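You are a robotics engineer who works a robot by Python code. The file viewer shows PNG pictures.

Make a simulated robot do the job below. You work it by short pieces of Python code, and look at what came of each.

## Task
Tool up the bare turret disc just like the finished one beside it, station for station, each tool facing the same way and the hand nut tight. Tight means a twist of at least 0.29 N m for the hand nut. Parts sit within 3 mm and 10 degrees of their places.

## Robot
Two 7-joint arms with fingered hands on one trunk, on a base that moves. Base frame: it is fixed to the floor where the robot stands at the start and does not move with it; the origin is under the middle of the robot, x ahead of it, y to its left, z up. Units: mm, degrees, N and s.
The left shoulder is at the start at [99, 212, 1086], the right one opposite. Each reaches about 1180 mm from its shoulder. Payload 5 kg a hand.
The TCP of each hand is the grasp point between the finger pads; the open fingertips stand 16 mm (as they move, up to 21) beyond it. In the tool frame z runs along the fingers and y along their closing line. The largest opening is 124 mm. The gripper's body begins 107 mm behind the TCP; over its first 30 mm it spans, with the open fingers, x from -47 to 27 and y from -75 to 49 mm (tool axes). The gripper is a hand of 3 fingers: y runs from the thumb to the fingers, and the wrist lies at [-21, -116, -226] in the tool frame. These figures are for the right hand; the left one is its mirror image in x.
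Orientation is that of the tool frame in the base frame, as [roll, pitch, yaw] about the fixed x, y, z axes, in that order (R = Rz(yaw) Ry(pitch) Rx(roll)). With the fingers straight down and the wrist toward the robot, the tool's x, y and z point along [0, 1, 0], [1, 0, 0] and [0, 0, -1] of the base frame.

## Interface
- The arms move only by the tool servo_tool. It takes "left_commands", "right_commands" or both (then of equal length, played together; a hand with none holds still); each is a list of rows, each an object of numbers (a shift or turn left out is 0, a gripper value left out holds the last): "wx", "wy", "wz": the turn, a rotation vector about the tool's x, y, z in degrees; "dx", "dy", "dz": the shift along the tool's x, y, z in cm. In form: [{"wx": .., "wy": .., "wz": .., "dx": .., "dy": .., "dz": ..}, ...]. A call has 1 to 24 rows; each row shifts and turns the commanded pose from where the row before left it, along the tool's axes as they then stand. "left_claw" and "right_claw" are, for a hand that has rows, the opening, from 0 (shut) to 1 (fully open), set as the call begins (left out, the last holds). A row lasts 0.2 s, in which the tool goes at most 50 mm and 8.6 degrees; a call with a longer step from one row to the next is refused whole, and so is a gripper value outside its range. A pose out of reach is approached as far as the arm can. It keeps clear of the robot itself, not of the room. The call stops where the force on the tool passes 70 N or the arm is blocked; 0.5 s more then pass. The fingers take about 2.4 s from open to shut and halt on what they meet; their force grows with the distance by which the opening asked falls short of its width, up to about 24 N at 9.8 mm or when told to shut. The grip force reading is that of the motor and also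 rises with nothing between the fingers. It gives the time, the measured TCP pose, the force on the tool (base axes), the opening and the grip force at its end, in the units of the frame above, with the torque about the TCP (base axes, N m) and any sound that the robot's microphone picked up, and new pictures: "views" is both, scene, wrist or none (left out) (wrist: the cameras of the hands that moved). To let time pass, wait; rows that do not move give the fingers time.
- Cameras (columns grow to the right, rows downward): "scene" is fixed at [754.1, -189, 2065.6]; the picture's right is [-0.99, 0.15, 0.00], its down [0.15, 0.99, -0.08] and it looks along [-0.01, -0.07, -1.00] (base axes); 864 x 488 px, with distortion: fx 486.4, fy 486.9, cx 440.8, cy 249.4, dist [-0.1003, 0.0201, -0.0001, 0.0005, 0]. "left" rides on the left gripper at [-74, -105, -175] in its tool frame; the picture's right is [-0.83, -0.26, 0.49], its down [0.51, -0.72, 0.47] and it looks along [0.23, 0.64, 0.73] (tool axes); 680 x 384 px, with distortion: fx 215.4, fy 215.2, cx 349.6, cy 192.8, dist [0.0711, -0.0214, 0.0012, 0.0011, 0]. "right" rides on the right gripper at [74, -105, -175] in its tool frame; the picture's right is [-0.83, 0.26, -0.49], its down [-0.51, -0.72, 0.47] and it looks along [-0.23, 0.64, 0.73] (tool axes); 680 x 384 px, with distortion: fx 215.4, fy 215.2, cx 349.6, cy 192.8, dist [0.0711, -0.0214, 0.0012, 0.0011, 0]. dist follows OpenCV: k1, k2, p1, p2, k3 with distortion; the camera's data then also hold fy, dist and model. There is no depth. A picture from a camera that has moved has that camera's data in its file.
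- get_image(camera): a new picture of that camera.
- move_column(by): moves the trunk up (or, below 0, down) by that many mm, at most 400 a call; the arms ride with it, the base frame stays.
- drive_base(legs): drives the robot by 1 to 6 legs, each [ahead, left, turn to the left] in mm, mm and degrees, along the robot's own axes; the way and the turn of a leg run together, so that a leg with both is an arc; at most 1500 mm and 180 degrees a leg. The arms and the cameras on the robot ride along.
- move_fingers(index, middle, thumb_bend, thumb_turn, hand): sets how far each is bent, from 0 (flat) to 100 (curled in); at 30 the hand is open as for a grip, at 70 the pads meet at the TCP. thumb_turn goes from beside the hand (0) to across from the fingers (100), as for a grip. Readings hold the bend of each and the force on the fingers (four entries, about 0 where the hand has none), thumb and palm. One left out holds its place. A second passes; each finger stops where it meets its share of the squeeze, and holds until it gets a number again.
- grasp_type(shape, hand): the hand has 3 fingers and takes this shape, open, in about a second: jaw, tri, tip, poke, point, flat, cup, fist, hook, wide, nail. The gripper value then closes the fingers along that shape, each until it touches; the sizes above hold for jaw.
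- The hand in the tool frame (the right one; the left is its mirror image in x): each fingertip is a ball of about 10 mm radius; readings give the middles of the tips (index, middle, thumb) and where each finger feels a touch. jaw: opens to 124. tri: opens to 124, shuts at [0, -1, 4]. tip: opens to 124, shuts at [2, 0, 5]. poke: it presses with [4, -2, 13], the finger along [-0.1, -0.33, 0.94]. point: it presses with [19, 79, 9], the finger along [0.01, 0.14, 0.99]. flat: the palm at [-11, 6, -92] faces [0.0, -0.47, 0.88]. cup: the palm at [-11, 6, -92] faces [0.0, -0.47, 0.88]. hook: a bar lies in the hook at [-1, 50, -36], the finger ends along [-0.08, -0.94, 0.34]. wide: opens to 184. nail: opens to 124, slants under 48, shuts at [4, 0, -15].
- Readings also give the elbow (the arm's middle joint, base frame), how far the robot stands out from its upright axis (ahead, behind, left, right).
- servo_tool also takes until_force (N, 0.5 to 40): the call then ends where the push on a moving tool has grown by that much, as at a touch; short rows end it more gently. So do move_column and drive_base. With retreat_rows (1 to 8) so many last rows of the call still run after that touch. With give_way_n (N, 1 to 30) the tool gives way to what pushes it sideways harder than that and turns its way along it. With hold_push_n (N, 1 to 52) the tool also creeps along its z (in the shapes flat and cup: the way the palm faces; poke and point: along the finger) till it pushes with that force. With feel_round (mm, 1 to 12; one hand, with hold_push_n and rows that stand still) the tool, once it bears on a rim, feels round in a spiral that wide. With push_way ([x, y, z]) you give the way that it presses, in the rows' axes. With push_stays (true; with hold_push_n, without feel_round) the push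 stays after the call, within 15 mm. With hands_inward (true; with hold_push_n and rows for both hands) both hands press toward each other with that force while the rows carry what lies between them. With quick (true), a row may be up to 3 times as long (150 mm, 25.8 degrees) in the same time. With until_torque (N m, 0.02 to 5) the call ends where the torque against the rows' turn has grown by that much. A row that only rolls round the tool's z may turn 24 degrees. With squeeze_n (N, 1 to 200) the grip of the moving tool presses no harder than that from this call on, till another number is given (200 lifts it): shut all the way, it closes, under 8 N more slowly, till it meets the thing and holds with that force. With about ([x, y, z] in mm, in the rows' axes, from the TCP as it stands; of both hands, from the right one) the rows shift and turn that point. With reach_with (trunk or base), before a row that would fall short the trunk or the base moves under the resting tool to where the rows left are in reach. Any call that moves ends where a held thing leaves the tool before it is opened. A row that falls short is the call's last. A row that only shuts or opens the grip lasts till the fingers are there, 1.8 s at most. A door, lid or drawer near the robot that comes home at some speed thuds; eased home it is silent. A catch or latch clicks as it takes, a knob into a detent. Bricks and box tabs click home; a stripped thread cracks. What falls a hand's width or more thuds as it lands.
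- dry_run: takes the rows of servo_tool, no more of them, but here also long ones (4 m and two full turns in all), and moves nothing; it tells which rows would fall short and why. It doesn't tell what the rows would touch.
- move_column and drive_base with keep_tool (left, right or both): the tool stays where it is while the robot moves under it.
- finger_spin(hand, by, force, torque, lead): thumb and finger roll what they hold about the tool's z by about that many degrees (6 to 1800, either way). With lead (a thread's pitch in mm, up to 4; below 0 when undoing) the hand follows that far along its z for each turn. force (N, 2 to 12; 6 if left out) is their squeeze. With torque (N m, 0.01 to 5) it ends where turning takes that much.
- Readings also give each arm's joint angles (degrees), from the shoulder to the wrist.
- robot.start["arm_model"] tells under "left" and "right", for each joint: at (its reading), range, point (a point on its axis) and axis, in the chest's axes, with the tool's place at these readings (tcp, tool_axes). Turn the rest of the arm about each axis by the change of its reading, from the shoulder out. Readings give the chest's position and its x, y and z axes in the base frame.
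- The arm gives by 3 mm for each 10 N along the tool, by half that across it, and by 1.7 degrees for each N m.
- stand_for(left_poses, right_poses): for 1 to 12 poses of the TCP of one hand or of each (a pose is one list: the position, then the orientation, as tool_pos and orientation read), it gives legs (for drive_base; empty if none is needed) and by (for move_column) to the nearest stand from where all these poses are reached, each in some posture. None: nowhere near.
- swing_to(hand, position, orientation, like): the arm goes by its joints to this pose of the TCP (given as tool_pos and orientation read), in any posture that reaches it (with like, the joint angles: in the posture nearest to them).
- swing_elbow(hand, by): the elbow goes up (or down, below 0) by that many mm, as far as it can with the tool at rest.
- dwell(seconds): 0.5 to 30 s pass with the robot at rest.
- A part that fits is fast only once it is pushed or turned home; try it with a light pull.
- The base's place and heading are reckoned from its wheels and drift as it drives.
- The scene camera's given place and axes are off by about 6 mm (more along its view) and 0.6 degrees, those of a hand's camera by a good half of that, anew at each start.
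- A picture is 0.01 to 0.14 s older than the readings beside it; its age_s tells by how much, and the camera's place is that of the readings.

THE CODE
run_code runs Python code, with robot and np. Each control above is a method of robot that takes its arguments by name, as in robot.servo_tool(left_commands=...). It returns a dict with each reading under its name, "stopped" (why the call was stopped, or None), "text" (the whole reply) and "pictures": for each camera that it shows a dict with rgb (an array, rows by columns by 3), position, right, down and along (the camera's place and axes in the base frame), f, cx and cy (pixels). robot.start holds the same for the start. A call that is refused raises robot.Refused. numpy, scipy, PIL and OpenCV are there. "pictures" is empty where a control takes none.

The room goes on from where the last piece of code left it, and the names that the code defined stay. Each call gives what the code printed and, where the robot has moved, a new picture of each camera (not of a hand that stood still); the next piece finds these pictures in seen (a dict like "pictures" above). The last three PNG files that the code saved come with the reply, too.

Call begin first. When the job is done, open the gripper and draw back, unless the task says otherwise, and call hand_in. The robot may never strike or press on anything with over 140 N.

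Request:
begin()

```text
The code runs in /workdir/runs/start0.
time_s: 0.0
left_tool_pos: [805.8, -135.9, 1131.9]
left_orientation: [-180.0, 0.0, 90.1]
left_wrist_force: [-0.1, -0.8, -0.5]
left_moment: [-0.03, 0.01, -0.05]
left_opening: 123.4
left_gripper_force: 0.1
left_shape: jaw
left_bend: [30.0, 30.0, 30.0, 97.0]
left_finger forces: [0.0, 0.0, 0.1, 0.1, 0.0, 0.0]
left_fingertips: [[-9.1, 70.8, 4.3], [17.0, 70.0, 5.4], [-0.8, -72.1, 2.6]]
left_joint angles: [129.5, 8.1, -60.0, 84.9, 52.8, -107.4, 61.9]
left_elbow: [573.2, 247.2, 1132.2]
right_tool_pos: [445.7, -480.4, 1173.2]
right_orientation: [180.0, 0.0, 90.0]
right_wrist_force: [0.4, 0.7, -0.5]
right_moment: [0.01, -0.02, 0.01]
right_opening: 123.4
right_gripper_force: 0.0
right_shape: jaw
right_bend: [30.0, 30.0, 30.0, 97.0]
right_finger forces: [0.0, 0.0, 0.0, 0.0, 0.1, 0.0]
right_fingertips: [[9.1, 70.7, 3.8], [-15.6, 71.5, 5.0], [0.3, -71.9, 2.0]]
right_joint angles: [28.4, 83.7, 63.3, 125.7, -82.8, 107.5, -148.4]
right_elbow: [110.7, -692.8, 1064.3]
trunk travel left (down, up): [-275.0, 288.0]
robot x, y, heading: [1.1, 3.8, 0.0]
stands out: [901.0, 297.0, 336.0, 772.0]
chest position: [81.7, 0.1, 1097.0]
chest axes: [[0.8074, 0.0, -0.59], [0.0, 1.0, 0.0], [0.59, 0.0, 0.8074]]
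at 0 s; pictures: scene, right, left
```

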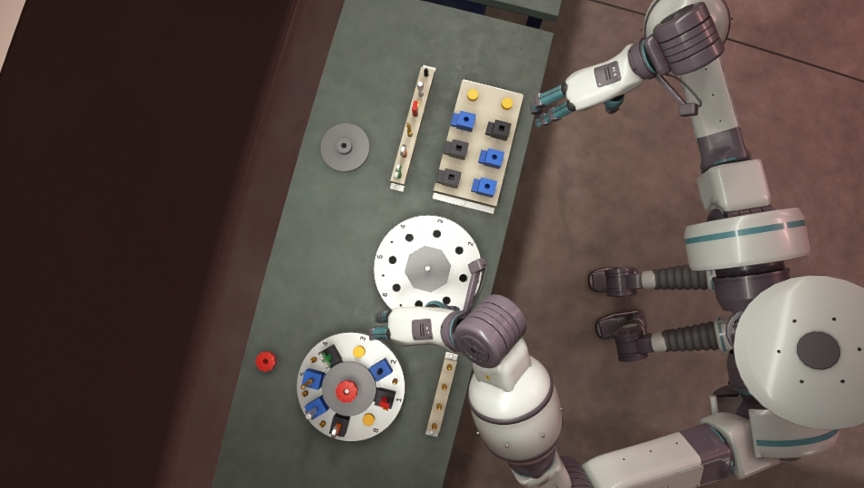

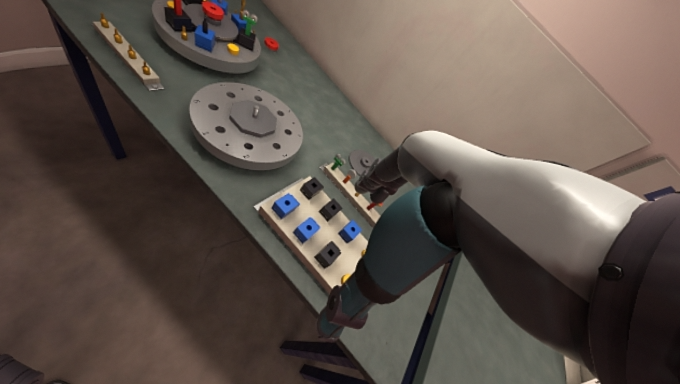

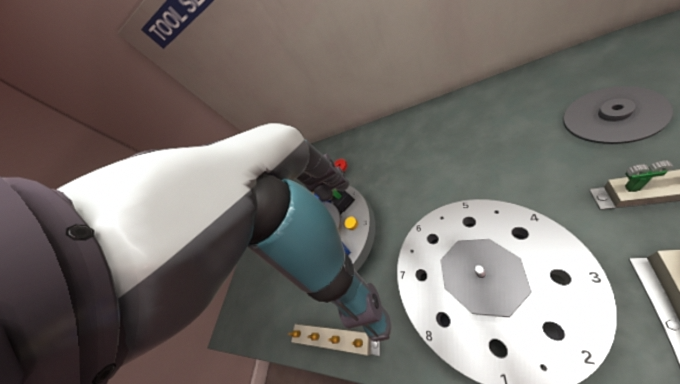

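```python
from PIL import Image
import cv2, json
print(robot.start.keys())
print(json.dumps(robot.start['arm_model'])[:3000])
P=robot.start['pictures']
for k,v in P.items():
    print(k,{a:(b if a!='rgb' else b.shape) for a,b in v.items()})
def crop(img,x0,y0,x1,y1,s,name):
    im=Image.fromarray(img[y0:y1,x0:x1]).resize(((x1-x0)*s,(y1-y0)*s),Image.BICUBIC)
    im.save(name)
sc=P['scene']['rgb']
crop(sc,240,310,480,460,5,'a.png')
crop(sc,300,50,560,230,5,'b.png')
crop(sc,350,200,510,330,6,'c.png')
```

```text
dict_keys(['stopped', 'text', 'time_s', 'left_tool_pos', 'left_orientation', 'left_wrist_force', 'left_moment', 'left_opening', 'left_gripper_force', 'left_shape', 'left_bend', 'left_finger forces', 'left_fingertips', 'left_joint angles', 'left_elbow', 'right_tool_pos', 'right_orientation', 'right_wrist_force', 'right_moment', 'right_opening', 'right_gripper_force', 'right_shape', 'right_bend', 'right_finger forces', 'right_fingertips', 'right_joint angles', 'right_elbow', 'trunk travel left (down, up)', 'robot x, y, heading', 'stands out', 'chest position', 'chest axes', 'pictures', 'arm_model'])
{"left": {"at": [129.54, 8.1, -60.05, 84.93, 52.82, -107.37, 61.92], "range": [[-66.0, 170.0], [-23.0, 147.0], [-147.0, 147.0], [2.0, 144.0], [-164.0, 164.0], [-115.0, 115.0], [-172.0, 172.0]], "point": [[20.0, 127.9, 0.0], [20.0, 211.7, 0.0], [129.6, 231.9, 90.4], [377.2, 248.3, 318.1], [383.3, 137.1, 412.2], [336.6, -115.8, 567.3], [389.2, -115.8, 551.4]], "axis": [[0.0, -1.0, 0.0], [-0.6366, 0.0, 0.7712], [-0.7635, -0.1408, -0.6302], [0.6058, -0.4943, -0.6234], [0.1554, 0.842, -0.5166], [-0.2556, -0.4709, -0.8444], [-0.9571, 0.0, 0.2898]], "slides": [false, false, false, false, false, false, false], "tcp": [563.1, -137.1, 453.6], "tool_axes": [[-0.0001, 1.0, -0.0001],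 [0.8074, 0.0001, 0.59], [0.59, -0.0001, -0.8074]]}, "right": {"at": [28.42, 83.7, 63.27, 125.7, -82.75, 107.46, -148.37], "range": [[-66.0, 170.0], [-23.0, 147.0], [-147.0, 147.0], [2.0, 144.0], [-164.0, 164.0], [-115.0, 115.0], [-172.0, 172.0]], "point": [[20.0, -128.0, 0.0], [20.0, -211.7, 0.0], [27.5, -354.4, -13.9], [44.0, -690.8, -10.4], [37.6, -651.1, 129.7], [21.9, -500.8, 389.2], [74.5, -500.8, 373.3]], "axis": [[0.0, -1.0, 0.0], [-0.8795, 0.0, -0.4759], [0.0522, -0.994, -0.0965], [-0.9983, -0.0494, -0.0318], [-0.0523, 0.5005, 0.8642], [-0.1525, 0.8512, -0.5022], [0.9571, 0.0006, -0.2896]], "slides": [false, false, false, false, false, false, false], "tcp": [248.4, -479.3, 275.5], "tool_axes": [[-0.0007, 1.0, -0.0003], [0.8073, 0.0008, 0.5901], [0.5901, 0.0001, -0.8073]]}}
scene {'position': array([ 754.1, -189. , 2065.6]), 'right': array([-0.9882,  0.153 ,  0.    ]), 'down': array([ 0.1526,  0.9854, -0.0751]), 'along': array([-0.0115, -0.0742, -0.9972]), 'f': 486.4, 'cx': 440.8, 'cy': 249.4, 'fy': 486.9, 'dist': array([-1.003e-01,  2.010e-02, -1.000e-04,  5.000e-04,  0.000e+00]), 'model': 'radial', 'age_s': 0.046, 'rgb': (488, 864, 3)}
right {'position': array([ 340.2, -406.7, 1349.1]), 'right': array([ 0.2627, -0.8307,  0.4909]), 'down': array([-0.7218, -0.5068, -0.4714]), 'along': array([ 0.6404, -0.2306, -0.7326]), 'f': 215.4, 'cx': 349.6, 'cy': 192.8, 'fy': 215.2, 'dist': array([ 0.0711, -0.0214,  0.0012,  0.0011,  0.    ]), 'model': 'radial', 'age_s': 0.026, 'rgb': (384, 680, 3)}
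left {'position': array([ 698.9, -212.1, 1305.6]), 'right': array([-0.2619, -0.831 , -0.4907]), 'down': array([-0.7222,  0.5061, -0.4716]), 'along': array([ 0.6401,  0.2309, -0.7327]), 'f': 215.4, 'cx': 349.6, 'cy': 192.8, 'fy': 215.2, 'dist': array([ 0.0711, -0.0214,  0.0012,  0.0011,  0.    ]), 'model': 'radial', 'age_s': 0.037, 'rgb': (384, 680, 3)}
at 0 s; pictures: a.png, b.png, c.png
```

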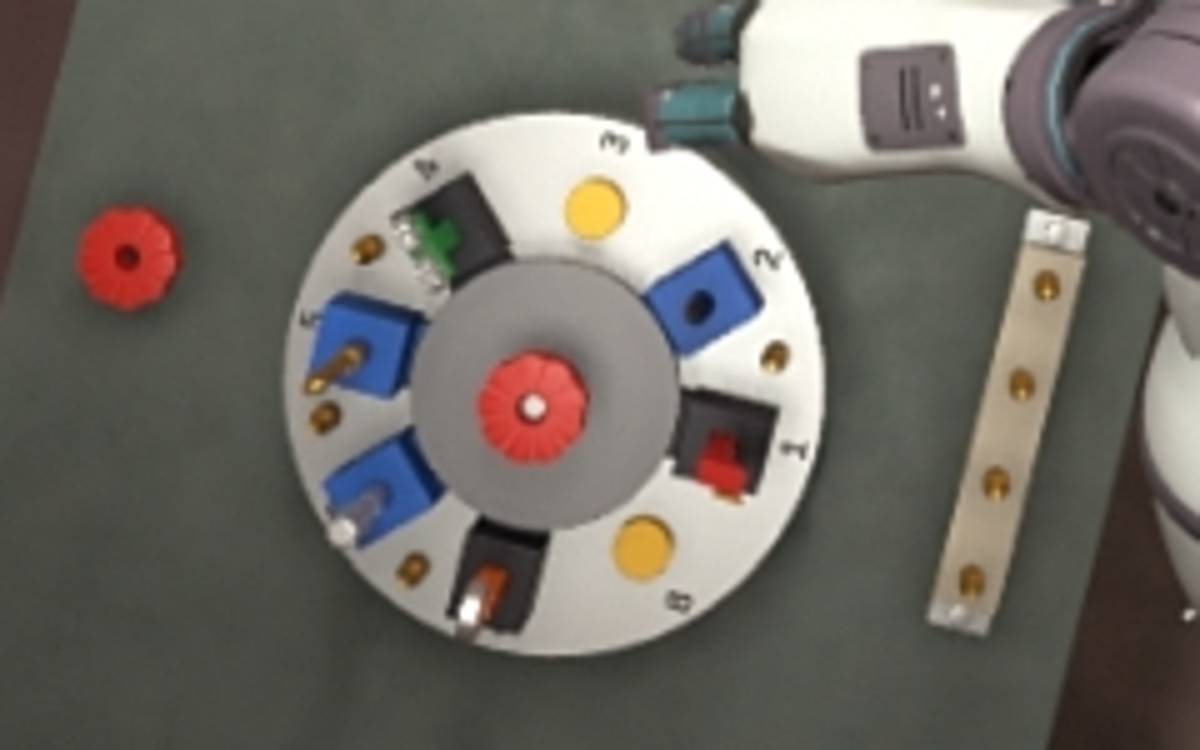

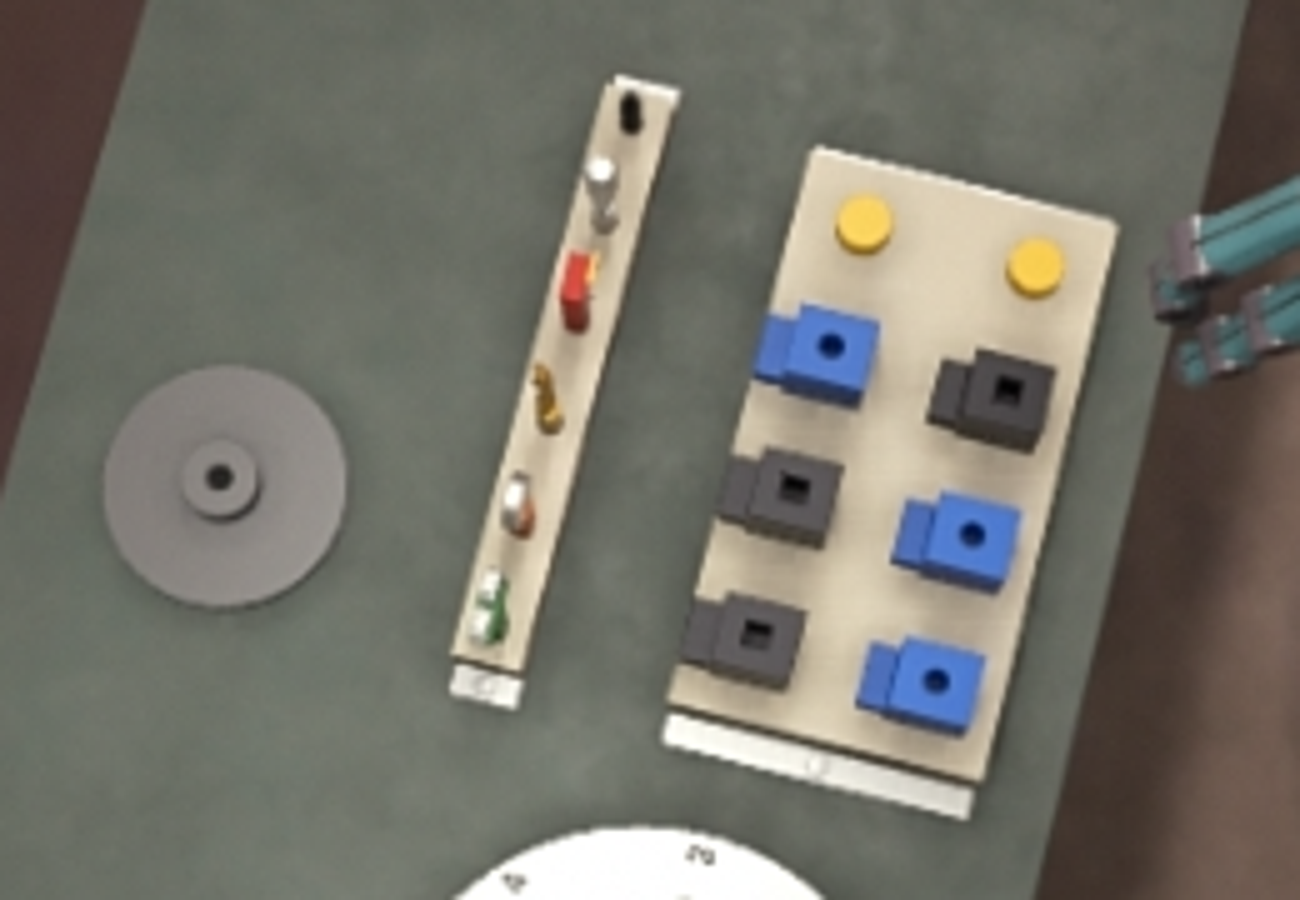

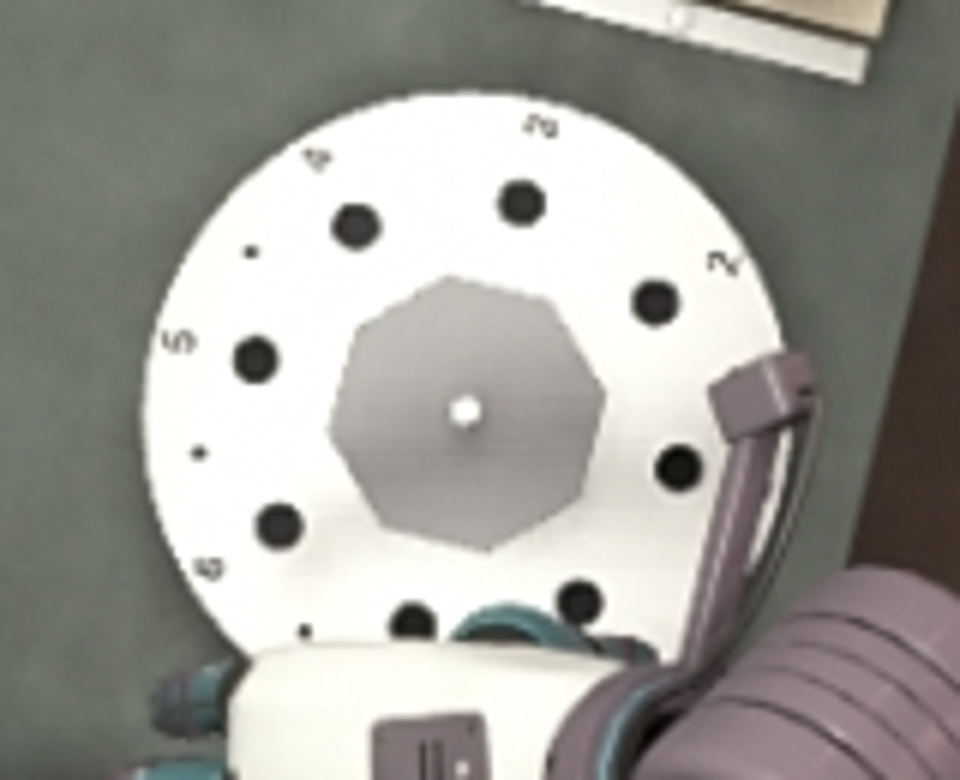

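```python
from scipy.spatial.transform import Rotation as Rot
from scipy.optimize import least_squares
import pickle, time
np.set_printoptions(precision=2,suppress=True,linewidth=160)
def Kof(c): return np.array([[c['f'],0,c['cx']],[0,c['fy'],c['cy']],[0,0,1.]])
def Rof(c):
    R=np.array([c['right'],c['down'],c['along']],float)
    u,s,vt=np.linalg.svd(R); return u@vt
def proj(c,X):
    X=np.atleast_2d(np.array(X,float))
    Y=(X-c['position'])@Rof(c).T
    p,_=cv2.projectPoints(Y,np.zeros(3),np.zeros(3),Kof(c),np.array(c['dist'],float))
    return p.reshape(-1,2)
def ray(c,uv):
    uv=np.array(uv,float).reshape(-1,1,2)
    n=cv2.undistortPointsIter(uv,Kof(c),np.array(c['dist'],float),None,None,(3,100,1e-9)).reshape(-1,2)
    d=np.c_[n,np.ones(len(n))]@Rof(c)
    return d/np.linalg.norm(d,axis=1,keepdims=True)
def onz(c,uv,z):
    d=ray(c,uv); t=(z-c['position'][2])/d[:,2]
    return (c['position']+d*t[:,None]).squeeze()
def tri(obs):
    A=np.zeros((3,3));b=np.zeros(3)
    for c,uv in obs:
        d=ray(c,uv)[0];M=np.eye(3)-np.outer(d,d);A+=M;b+=M@c['position']
    X=np.linalg.solve(A,b)
    return X,[ (proj(c,X)[0]-uv).round(1) for c,uv in obs]
S0=P['scene'];L0=P['left'];R0=P['right']
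print(tri([(S0,(409.3,237.6)),(L0,(520,233))]))
print(tri([(S0,(437,233.7)),(L0,(560,277))]))
print(tri([(S0,(392.5,259.8)),(L0,(469,221.5))]))
print(tri([(S0,(427.5,268.3)),(L0,(480,270)),(R0,(256,108))]))
print(tri([(S0,(343.8,145.4)),(L0,(618,107))]))
print(tri([(S0,(265.5,361.4)),(L0,(340,164)),(R0,(272,43))]))
crop(L0['rgb'],280,60,680,384,3,'a.png')
crop(R0['rgb'],80,0,420,300,4,'b.png')
```

```text
(array([ 810.28, -319.46,  885.66]), [array([ 0.5, -1.1]), array([-2.5, -0.2])])
(array([ 741.14, -317.54,  890.02]), [array([ 1. , -0.9]), array([-3.3, -1.4])])
(array([ 860.18, -271.62,  883.6 ]), [array([ 0.1, -0.7]), array([-1.1,  0.3])])
(array([ 775.09, -235.24,  939.41]), [array([ 1.3, -0.7]), array([-3. , -1.8]), array([0.3, 0.4])])
(array([ 942.16, -582.23,  855.9 ]), [array([ 0.8, -0.9]), array([-2.7,  0. ])])
(array([1216.12,  -69.8 ,  855.5 ]), [array([-0.1, -0.3]), array([-0.6,  1.1]), array([0.9, 0.1])])
at 0 s; pictures: a.png, b.png
```

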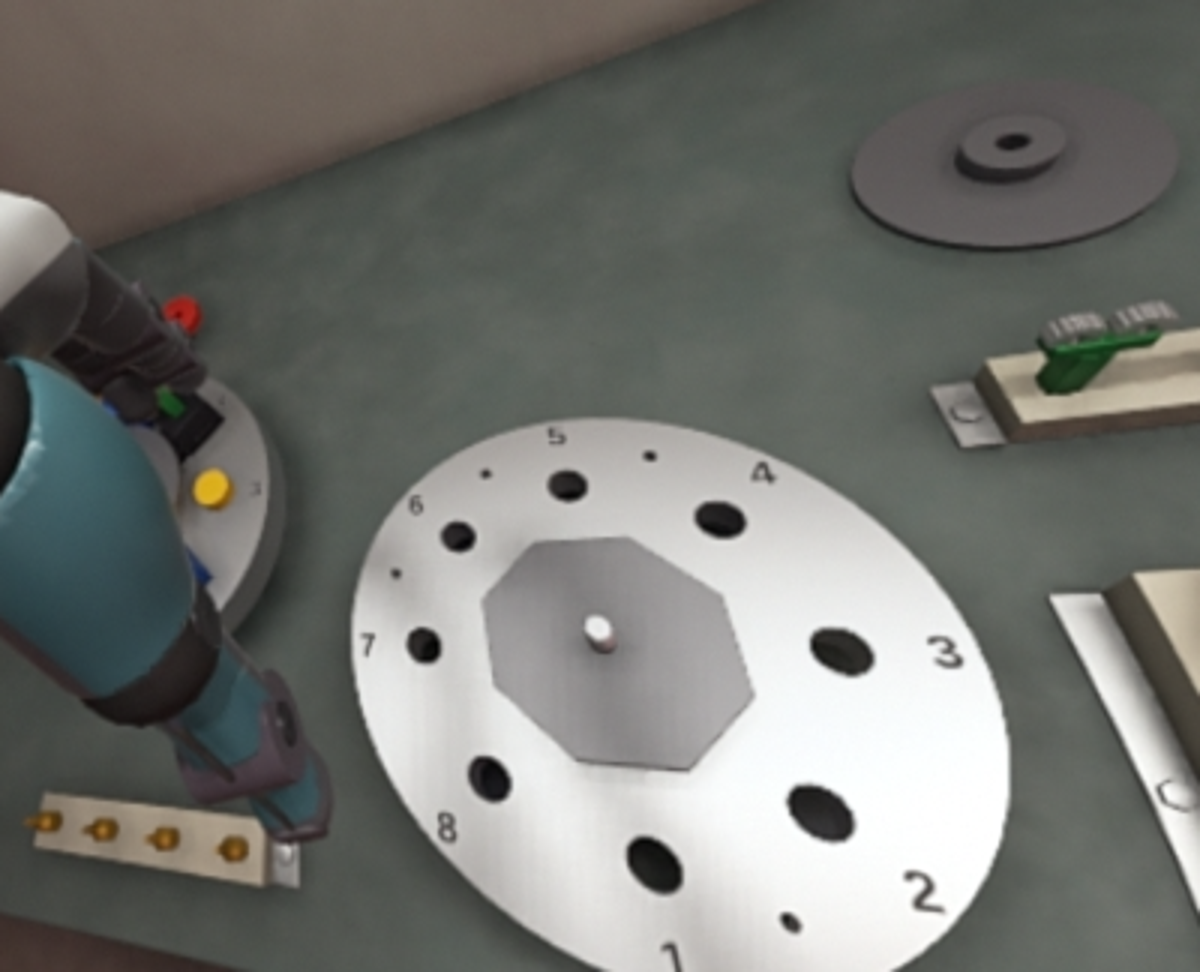

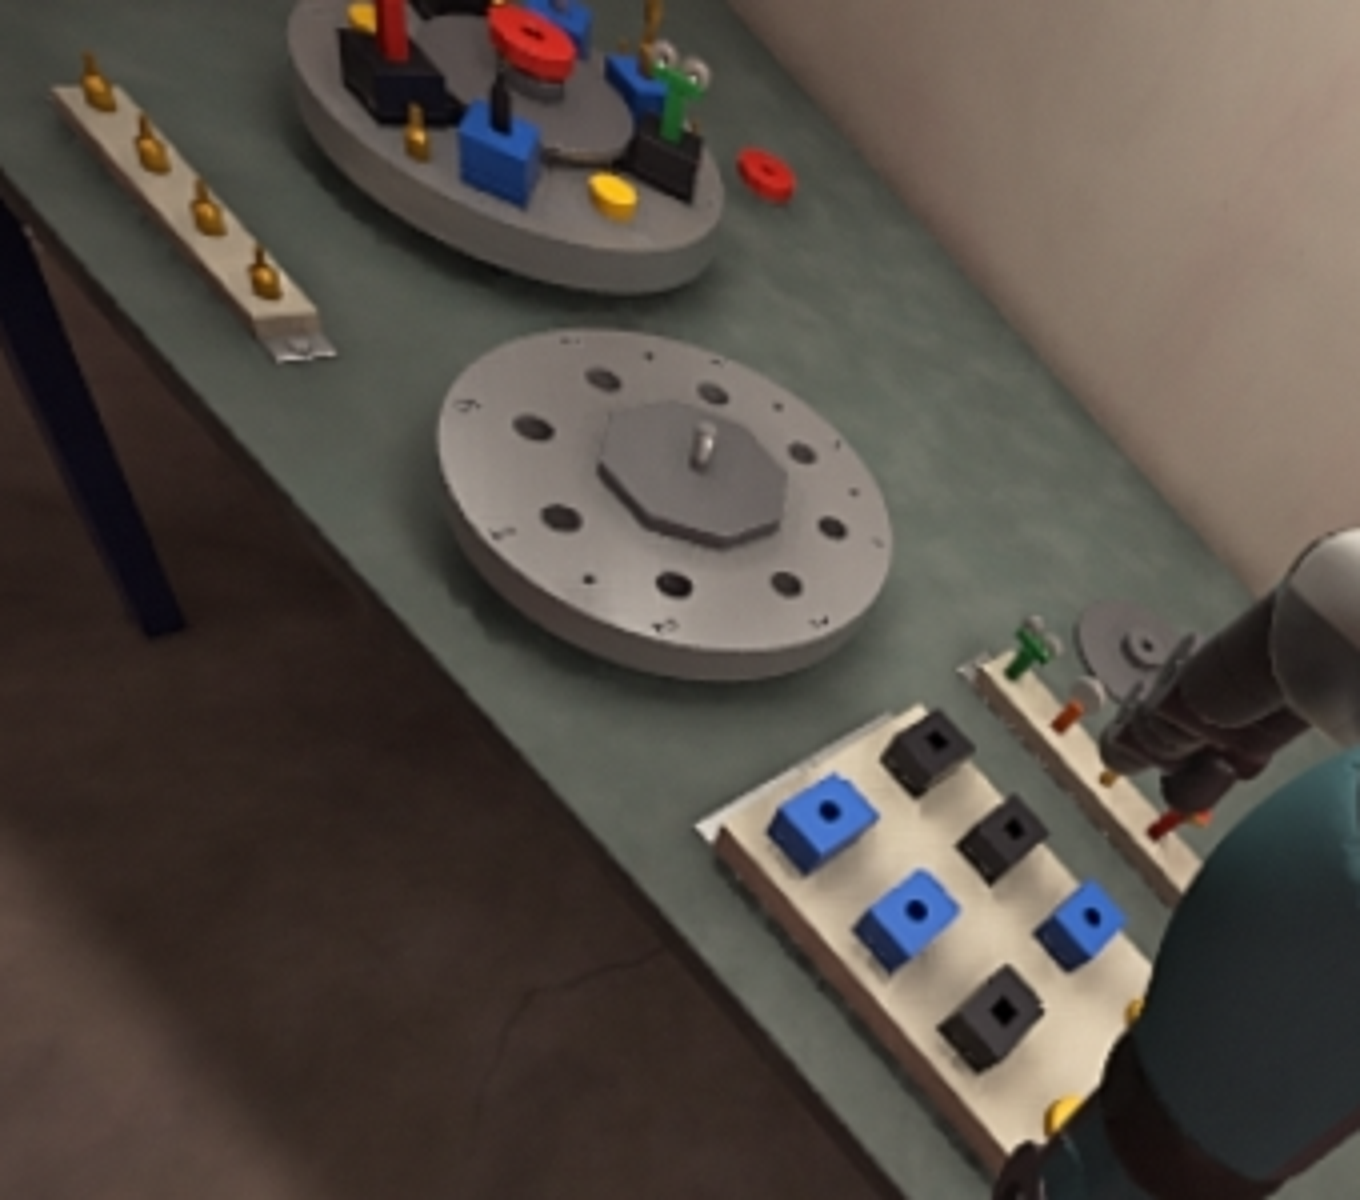

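```python
print('table edge',onz(S0,[(552,35),(445,488),(500,250)],835))
print('back edge',onz(S0,[(345,0),(213,488)],835))
print('bare',onz(S0,[(427.8,268.5)],886),'fin',onz(S0,[(350.5,386.8)],886))
print('holders',onz(S0,[(466.2,119.2),(501.6,128),(459,147.5),(494.5,157),(451.3,177),(487.2,186.2)],895))
print('plugs',onz(S0,[(472.7,94.8),(507,103.5)],870))
print('tools',onz(S0,[(426,74.5),(420.7,94),(415,113),(410,134),(403.7,154),(398,174)],860))
print('nozz',onz(S0,[(449.3,367),(444.2,386.8),(439.3,406.5),(434.3,426.3)],860))
print('base front',onz(S0,[(588,280),(595,330)],100))
print(robot.start['text'])
print([a for a in dir(robot) if not a.startswith('_')])
```

```text
table edge [[ 355.82 -806.11  835.  ]
 [ 821.3   312.79  835.  ]
 [ 591.54 -256.06  835.  ]]
back edge [[ 893.89 -993.18  835.  ]
 [1410.39  235.08  835.  ]]
bare [ 778.76 -235.74  886.  ] fin [1006.28   17.62  886.  ]
holders [[ 628.83 -586.35  895.  ]
 [ 545.58 -550.98  895.  ]
 [ 657.85 -517.75  895.  ]
 [ 575.23 -480.94  895.  ]
 [ 688.09 -447.52  895.  ]
 [ 604.91 -411.65  895.  ]]
plugs [[ 599.42 -656.2   870.  ]
 [ 516.56 -620.43  870.  ]]
tools [[ 708.73 -732.92  860.  ]
 [ 730.08 -682.66  860.  ]
 [ 752.   -634.59  860.  ]
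 [ 772.7  -581.65  860.  ]
 [ 796.08 -532.47  860.  ]
 [ 817.78 -483.59  860.  ]]
nozz [[763.88  10.36 860.  ]
 [783.68  56.26 860.  ]
 [802.95 102.05 860.  ]
 [822.5  148.14 860.  ]]
base front [[ 158.43 -120.24  100.  ]
 [ 164.07   83.75  100.  ]]
time_s: 0.0
left_tool_pos: [805.8, -135.9, 1131.9]
left_orientation: [-180.0, 0.0, 90.1]
left_wrist_force: [-0.1, -0.8, -0.5]
left_moment: [-0.03, 0.01, -0.05]
left_opening: 123.4
left_gripper_force: 0.1
left_shape: jaw
left_bend: [30.0, 30.0, 30.0, 97.0]
left_finger forces: [0.0, 0.0, 0.1, 0.1, 0.0, 0.0]
left_fingertips: [[-9.1, 70.8, 4.3], [17.0, 70.0, 5.4], [-0.8, -72.1, 2.6]]
left_joint angles: [129.5, 8.1, -60.0, 84.9, 52.8, -107.4, 61.9]
left_elbow: [573.2, 247.2, 1132.2]
right_tool_pos: [445.7, -480.4, 1173.2]
right_orientation: [180.0, 0.0, 90.0]
right_wrist_force: [0.4, 0.7, -0.5]
right_moment: [0.01, -0.02, 0.01]
right_opening: 123.4
right_gripper_force: 0.0
right_shape: jaw
right_bend: [30.0, 30.0, 30.0, 97.0]
right_finger forces: [0.0, 0.0, 0.0, 0.0, 0.1, 0.0]
right_fingertips: [[9.1, 70.7, 3.8], [-15.6, 71.5, 5.0], [0.3, -71.9, 2.0]]
right_joint angles: [28.4, 83.7, 63.3, 125.7, -82.8, 107.5, -148.4]
right_elbow: [110.7, -692.8, 1064.3]
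trunk travel left (down, up): [-275.0, 288.0]
robot x, y, heading: [1.1, 3.8, 0.0]
stands out: [901.0, 297.0, 336.0, 772.0]
chest position: [81.7, 0.1, 1097.0]
chest axes: [[0.8074, 0.0, -0.59], [0.0, 1.0, 0.0], [0.59, 0.0, 0.8074]]
['Refused', 'start']
at 0 s; pictures: none, as the robot has not moved
```

```python
AM=robot.start['arm_model']
def rotm(ax,deg):
    return Rot.from_rotvec(np.array(ax)/np.linalg.norm(ax)*np.radians(deg)).as_matrix()
def fk(h,q,jac=False):
    m=AM[h];R=np.eye(3);t=np.zeros(3);pts=[];axs=[]
    for i in range(7):
        p=np.array(m['point'][i]);a=np.array(m['axis'][i]);a=a/np.linalg.norm(a)
        pts.append(R@p+t);axs.append(R@a)
        th=np.radians(q[i]-m['at'][i]);K=np.array([[0,-a[2],a[1]],[a[2],0,-a[0]],[-a[1],a[0],0]])
        Ri=np.eye(3)+np.sin(th)*K+(1-np.cos(th))*K@K
        t=t+R@(p-Ri@p);R=R@Ri
    p=R@np.array(m['tcp'])+t;Rt=R@np.array(m['tool_axes']).T
    if jac:
        J=np.array([np.r_[np.cross(a,p-o),a*200] for a,o in zip(axs,pts)]).T*np.pi/180
        return p,Rt,J,pts
    return p,Rt
def ik(h,p,R,q0,marg=4,it=80):
    rg=np.array(AM[h]['range']);q=np.array(q0,float)
    for k in range(it):
        pp,RR,J,_=fk(h,q,True)
        e=np.r_[p-pp,Rot.from_matrix(R@RR.T).as_rotvec()*200]
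        if np.linalg.norm(e)<0.5: return q,True
        w=np.ones(7)
        for _ in range(3):
            Jw=J*w
            dq=w*(Jw.T@np.linalg.solve(Jw@Jw.T+0.05*np.eye(6),e))
            bad=((q<=rg[:,0]+marg+1e-6)&(dq<0))|((q>=rg[:,1]-marg-1e-6)&(dq>0))
            if not bad.any():break
            w[bad]=0
        dq*=min(1,20/max(1e-9,np.abs(dq).max()))
        q=np.clip(q+dq,rg[:,0]+marg,rg[:,1]-marg)
    return q,False
def Rdown(az):
    # fingers straight down; az = heading of the tool's y (thumb -> fingers) in the base frame
    a=np.radians(az);y=np.array([np.cos(a),np.sin(a),0]);z=np.array([0,0,-1.]);return np.c_[np.cross(y,z),y,z]
def eul(R): return list(Rot.from_matrix(R).as_euler('xyz',degrees=True))
def Rof_e(e): return Rot.from_euler('xyz',e,degrees=True).as_matrix()
print(eul(Rdown(0)))
C0=np.array(robot.start['chest position']);CA=np.array(robot.start['chest axes']).T
for h in('left','right'):
    p,R=fk(h,AM[h]['at']);print(C0+CA@p,eul(CA@R))
rng=np.random.default_rng(0)
def reach(h,p,R,C=C0,A=CA,n=6):
    rg=np.array(AM[h]['range'])
    for k in range(n):
        q0=AM[h]['at'] if k==0 else rng.uniform(rg[:,0],rg[:,1])
        q,ok=ik(h,A.T@(np.array(p)-C),A.T@R,q0,it=40)
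        if ok:return q
t0=time.time()
for x in (500,600,700,800):
  for y in (-400,-200,0,200):
    print(x,y,''.join('#' if reach('right',[x,y,920],Rdown(az),n=4) is not None else '.' for az in range(-180,180,22)))
print(time.time()-t0)
```

```text
[np.float64(180.0), np.float64(0.0), np.float64(90.0)]
[ 803.97 -137.   1131.01] [np.float64(-179.99999962194593), np.float64(0.0034876031986040626), np.float64(90.00686806306001)]
[ 444.8  -479.2  1172.88] [np.float64(179.99199117730961), np.float64(-0.0077541754404255245), np.float64(90.04418118972451)]
500 -400 #####....########
500 -200 .####......######
500 0 #.....#....######
500 200 ###...##.##.##.#.
600 -400 ##########..#####
600 -200 #################
600 0 .#.....#.###.##..
600 200 #.##.#..#.##.#.##
700 -400 #############.###
700 -200 ###.##########.##
700 0 ###..#..#########
700 200 ##..##..###..#...
800 -400 ##.##############
800 -200 ..##############.
800 0 ##.#.############
800 200 ....#.##..###.##.
24.03973126411438
at 0 s; pictures: none, as the robot has not moved
```

```python
r=robot.drive_base(legs=[[170,66,0],[0,0,-22.6]])
print(r['text'])
```

```text
time_s: 3.1
left_tool_pos: [868.7, -357.0, 1132.4]
left_orientation: [-179.9, 0.1, 68.5]
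left_wrist_force: [0.2, -0.4, -0.8]
left_moment: [-0.01, 0.02, 0.02]
left_opening: 123.9
left_gripper_force: 0.1
left_shape: jaw
left_bend: [30.0, 30.0, 30.0, 97.0]
left_finger forces: [0.1, 0.1, 0.0, 0.0, 0.0, 0.0]
left_fingertips: [[-9.1, 70.8, 4.3], [17.0, 70.0, 5.4], [-0.8, -72.1, 2.6]]
left_joint angles: [129.5, 8.1, -60.0, 84.9, 52.8, -107.4, 61.9]
left_elbow: [797.6, 88.8, 1133.4]
right_tool_pos: [409.1, -544.8, 1173.7]
right_orientation: [-180.0, 0.0, 68.5]
right_wrist_force: [0.5, 0.3, 0.1]
right_moment: [0.04, 0.0, 0.01]
right_opening: 123.7
right_gripper_force: 0.1
right_shape: jaw
right_bend: [30.0, 30.0, 30.0, 97.0]
right_finger forces: [0.0, 0.0, 0.1, 0.0, 0.1, 0.0]
right_fingertips: [[9.1, 70.7, 3.8], [-15.6, 71.5, 5.0], [0.3, -71.9, 2.0]]
right_joint angles: [28.4, 83.7, 63.3, 125.7, -82.8, 107.5, -148.4]
right_elbow: [22.5, -618.5, 1063.0]
trunk travel left (down, up): [-275.0, 288.0]
robot x, y, heading: [168.2, 66.9, -21.4]
stands out: [901.0, 297.0, 335.0, 772.0]
chest position: [246.3, 34.2, 1098.5]
chest axes: [[0.7517, -0.2949, -0.5899], [0.3655, 0.9308, 0.0003], [0.549, -0.2158, 0.8075]]
at 3 s; pictures: scene, right, left
```

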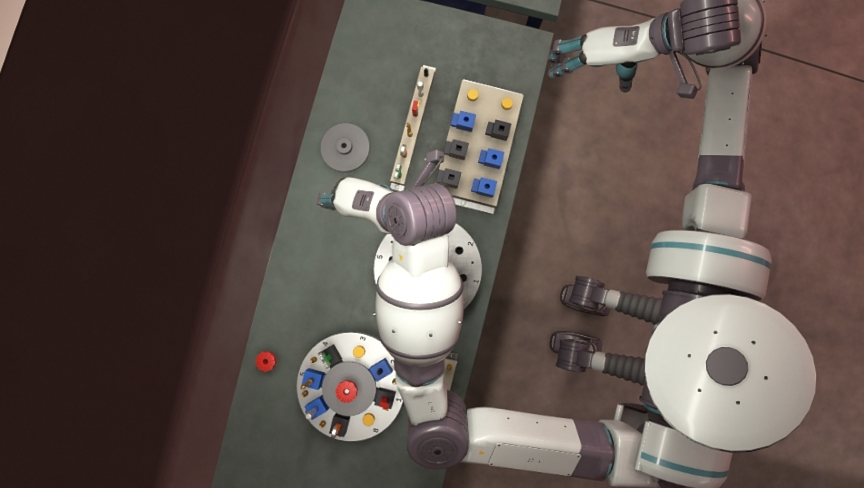

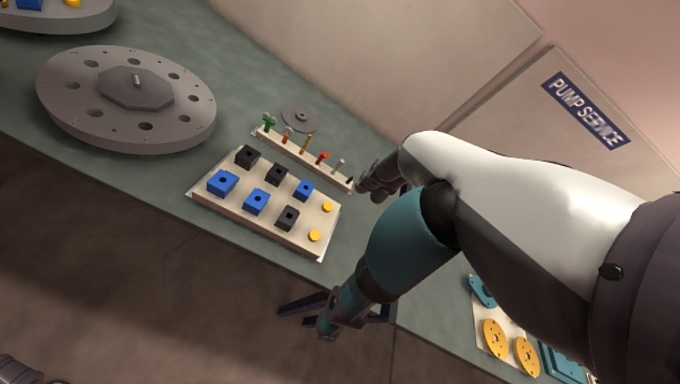

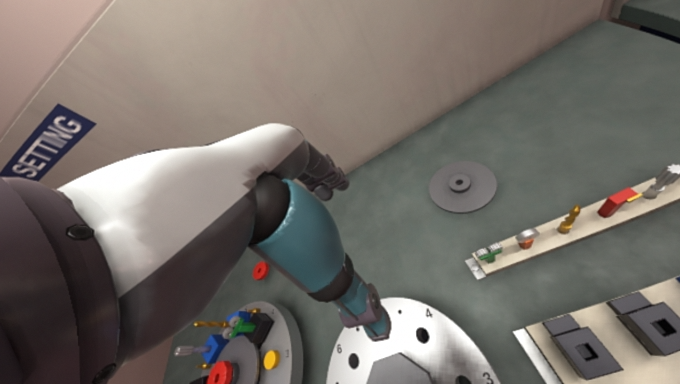

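```python
TA=-22.6
RT=rotm([0,0,1],TA)   # table -> base
def toB(p): return RT@np.array(p,float)
def toT(p): return (RT.T@np.array(p,float).T).T
ST={}
def upd(r):
    for k,v in r.items():
        if k not in('pictures',): ST[k]=v
    return r
upd(r)
def pose(h):  # table frame
    return toT(ST[h+'_tool_pos']), RT.T@Rof_e(ST[h+'_orientation'])
def camT(c):
    c=dict(c)
    for k in('position','right','down','along'): c[k]=toT(c[k])
    return c
def az_of(R): return np.degrees(np.arctan2(R[1,1],R[0,1]))
def mkrows(p0,R0,p1,R1,smm=40,sdeg=7.5,n=None):
    rv=Rot.from_matrix(R0.T@R1).as_rotvec()
    if n is None: n=int(max(1,np.ceil(np.linalg.norm(p1-p0)/smm),np.ceil(np.degrees(np.linalg.norm(rv))/sdeg)))
    rows=[];R=R0.copy();w=rv/n
    for i in range(n):
        d=R.T@(p1-p0)/n/10
        rows.append(dict(dx=float(d[0]),dy=float(d[1]),dz=float(d[2]),wx=float(np.degrees(w[0])),wy=float(np.degrees(w[1])),wz=float(np.degrees(w[2]))))
        R=R@Rot.from_rotvec(w).as_matrix()
    return rows
def show(h):
    p,R=pose(h)
    print(f"{h} p={p.round(1)} az={az_of(R):.1f} z={R[:,2].round(3)} F={toT(ST[h+'_wrist_force']).round(1)} M={toT(ST[h+'_moment']).round(2)} open={ST[h+'_opening']} gf={ST[h+'_gripper_force']} elbow={toT(ST[h+'_elbow']).round(0)} q={np.round(ST[h+'_joint angles']).astype(int).tolist()} t={ST['time_s']} stop={ST['stopped']}")
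def servo(h,rows,claw=None,**kw):
    a={h+'_commands':rows}
    if claw is not None:a[h+'_claw']=float(claw)
    return upd(robot.servo_tool(**a,**kw))
def dry(h,p,R):
    p0,R0=pose(h)
    rows=mkrows(p0,R0,np.array(p,float),R,n=12)
    r=robot.dry_run(**{h+'_commands':rows});return r
r=upd(robot.move_column(by=200));print(r['text'])
print(toT(ST['chest position']))
show('left');show('right')
print(dry('left',[850,400,1150],Rdown(0))['text'])
```

```text
time_s: 6.1
left_tool_pos: [870.9, -356.9, 1329.4]
left_orientation: [-179.7, -0.1, 68.5]
left_wrist_force: [0.2, -0.2, 0.5]
left_moment: [-0.01, 0.02, -0.03]
left_opening: 123.9
left_gripper_force: 0.0
left_shape: jaw
left_bend: [30.0, 30.0, 30.0, 97.0]
left_finger forces: [0.0, 0.1, 0.1, 0.1, 0.0, 0.0]
left_fingertips: [[-9.1, 70.8, 4.3], [17.0, 70.0, 5.4], [-0.8, -72.1, 2.6]]
left_joint angles: [107.1, -1.3, -43.0, 77.8, 32.2, -113.2, 46.8]
left_elbow: [734.4, 31.9, 1259.2]
right_tool_pos: [410.2, -544.7, 1372.5]
right_orientation: [-179.8, -0.1, 68.6]
right_wrist_force: [0.1, -0.3, -0.5]
right_moment: [0.02, 0.01, 0.01]
right_opening: 123.7
right_gripper_force: 0.0
right_shape: jaw
right_bend: [30.0, 30.0, 30.0, 97.0]
right_finger forces: [0.0, 0.0, 0.0, 0.0, 0.0, 0.0]
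right_fingertips: [[9.1, 70.7, 3.8], [-15.6, 71.5, 5.0], [0.3, -71.9, 2.0]]
right_joint angles: [36.6, 85.8, 37.8, 122.6, -85.3, 104.3, -148.9]
right_elbow: [-0.9, -608.7, 1279.0]
trunk travel left (down, up): [-475.0, 88.0]
robot x, y, heading: [168.3, 66.9, -21.4]
stands out: [903.0, 260.0, 289.0, 772.0]
chest position: [209.2, 49.3, 1291.7]
chest axes: [[0.8566, -0.3362, -0.3914], [0.3654, 0.9309, 0.0001], [0.3643, -0.1431, 0.9202]]
[ 174.19  125.91 1291.7 ]
left p=[ 941.2    5.2 1329.4] az=1.1 z=[-0.01  0.   -1.  ] F=[ 0.3 -0.1  0.5] M=[-0.02  0.01 -0.03] open=123.9 gf=0.0 elbow=[ 666.  312. 1259.] q=[107, -1, -43, 78, 32, -113, 47] t=6.1 stop=None
right p=[ 588.  -345.2 1372.5] az=1.2 z=[-0.  0. -1.] F=[ 0.2 -0.2 -0.5] M=[0.01 0.02 0.01] open=123.7 gf=0.0 elbow=[ 233. -562. 1279.] q=[37, 86, 38, 123, -85, 104, -149] t=6.1 stop=None
every row is in reach
left fingertips at the last pose, as now bent (base frame): [[999.0, 7.0, 1148.0], [1009.0, 30.0, 1147.0], [870.0, 70.0, 1149.0]]
at 6 s; pictures: scene, right, left
```

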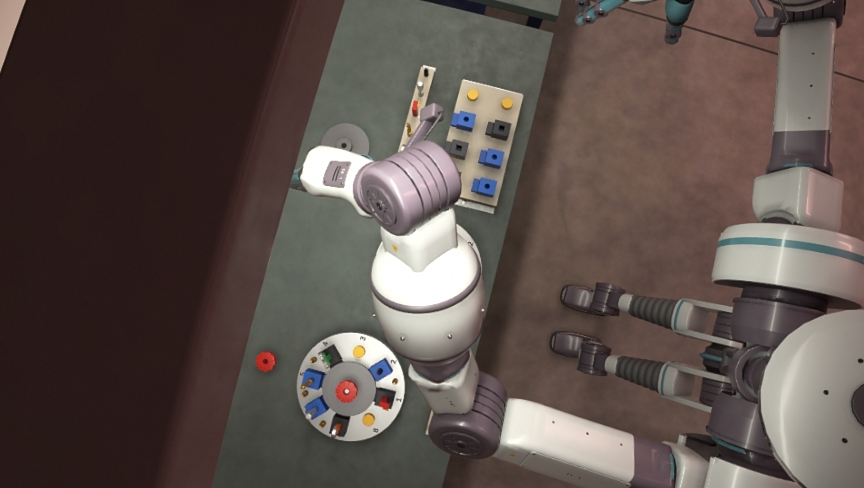

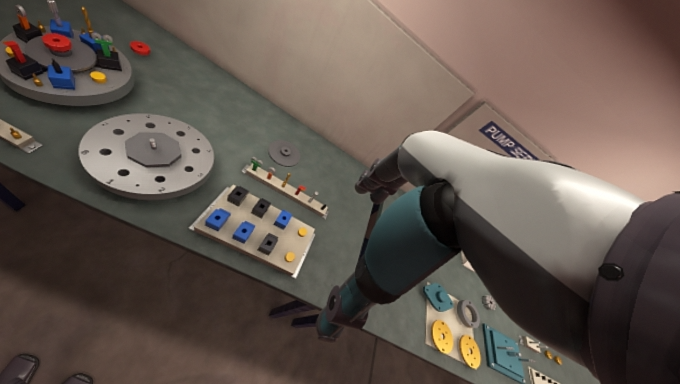

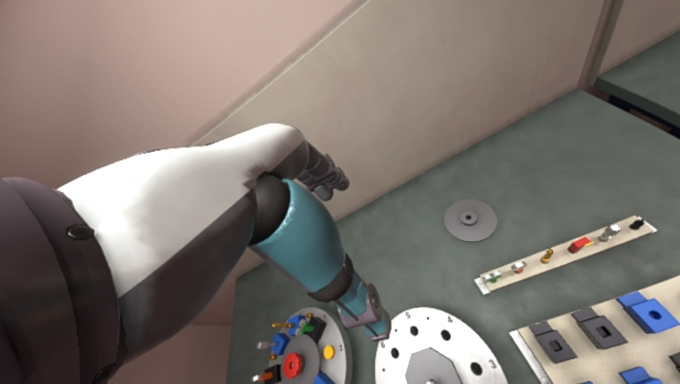

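```python
LOG=[]
def snap(h,tag=''):
    r=robot.get_image(camera=h)
    c=camT(r['pictures'][h]);c['h']=h;c['tag']=tag
    if h!='scene': c['pose']=pose(h)
    c['id']=len(LOG);LOG.append(c);return c
def go(h,p,R=None,smm=40,sdeg=7.5,check=True,fine=False,claw=None,quiet=False,**kw):
    p=np.array(p,float)
    p0,R0=pose(h)
    if R is None:R=R0
    elif np.isscalar(R):R=Rdown(R)
    if check:
        t=dry(h,p,R)['text']
        if not t.startswith('every row is in reach'):
            raise RuntimeError('dry: '+t)
    rows=mkrows(p0,R0,p,R,smm,sdeg)
    for i in range(0,len(rows),24):
        r=servo(h,rows[i:i+24],claw=claw,**kw)
        if r['stopped']: 
            show(h);return r
    if fine:
        for k in range(2):
            p0,R0=pose(h)
            if np.linalg.norm(p0-p)<0.4 and np.degrees(np.linalg.norm(Rot.from_matrix(R0.T@R).as_rotvec()))<0.25:break
            r=servo(h,mkrows(p0,R0,p,R))
    if not quiet:show(h)
    return r
def up(c,box=None,s=3,name='a.png',pts=None,gamma=1.0):
    img=c['rgb']
    if box is None:box=(0,0,img.shape[1],img.shape[0])
    x0,y0,x1,y1=[int(b) for b in box]
    x0=max(x0,0);y0=max(y0,0);x1=min(x1,img.shape[1]);y1=min(y1,img.shape[0])
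    im=cv2.resize(img[y0:y1,x0:x1],None,fx=s,fy=s,interpolation=cv2.INTER_CUBIC)
    if gamma!=1: im=(255*(im/255.)**gamma).astype(np.uint8)
    im=np.ascontiguousarray(im)
    if pts is not None:
        for u,v in np.atleast_2d(pts):
            cv2.circle(im,(int(round((u-x0+.5)*s-.5)),int(round((v-y0+.5)*s-.5))),1,(255,0,255),-1)
    st=10 if s>=6 else 20 if s>=3 else 50
    for x in range((x0//st+1)*st,x1,st):
        X=int((x-x0+.5)*s);cv2.line(im,(X,0),(X,6),(0,255,255),1);cv2.putText(im,str(x),(X-12,18),0,0.4,(0,255,255),1)
    for y in range((y0//st+1)*st,y1,st):
        Y=int((y-y0+.5)*s);cv2.line(im,(0,Y),(6,Y),(0,255,255),1);cv2.putText(im,str(y),(8,Y+4),0,0.4,(0,255,255),1)
    if name: Image.fromarray(im).save(name)
    return im
go('left',[900,520,1200],0)
go('left',[900,520,1060],0,fine=True)
go('right',[760,-380,1200],0)
go('right',[760,-380,1020],0,fine=True)
a=snap('left');b=snap('right')
print(robot.get_image(camera='left')['text'])
up(a,(340,40,680,384),4,'a.png');up(b,(0,0,400,384),3,'b.png')
```

```text
left p=[ 897.9  521.6 1201.2] az=-0.2 z=[ 0. -0. -1.] F=[0.1 0.1 0.2] M=[-0.02 -0.01  0.  ] open=123.9 gf=0.0 elbow=[ 443.  743. 1222.] q=[94, 59, -46, 100, 64, -87, 30] t=10.1 stop=None
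left p=[ 899.5  521.7 1060.6] az=-0.1 z=[-0.01 -0.01 -1.  ] F=[-0.1 -0.1  0. ] M=[-0.05  0.02  0.03] open=123.9 gf=0.1 elbow=[ 409.  746. 1172.] q=[81, 61, -47, 103, 58, -75, 33] t=13.1 stop=None
right p=[ 760.  -380.6 1199. ] az=0.3 z=[ 0. -0. -1.] F=[0.4 0.7 0.5] M=[ 0.02 -0.01  0.  ] open=123.8 gf=0.0 elbow=[ 238. -559. 1336.] q=[22, 95, 15, 113, -96, 68, -152] t=15.1 stop=None
right p=[ 760.3 -379.8 1021.7] az=0.2 z=[ 0. -0. -1.] F=[0.7 0.4 0.1] M=[0.   0.02 0.02] open=123.8 gf=0.0 elbow=[ 233. -556. 1198.] q=[17, 79, 9, 116, -115, 64, -152] t=17.7 stop=None
taken
at 18 s; pictures: scene, right, left, a.png, b.png
```

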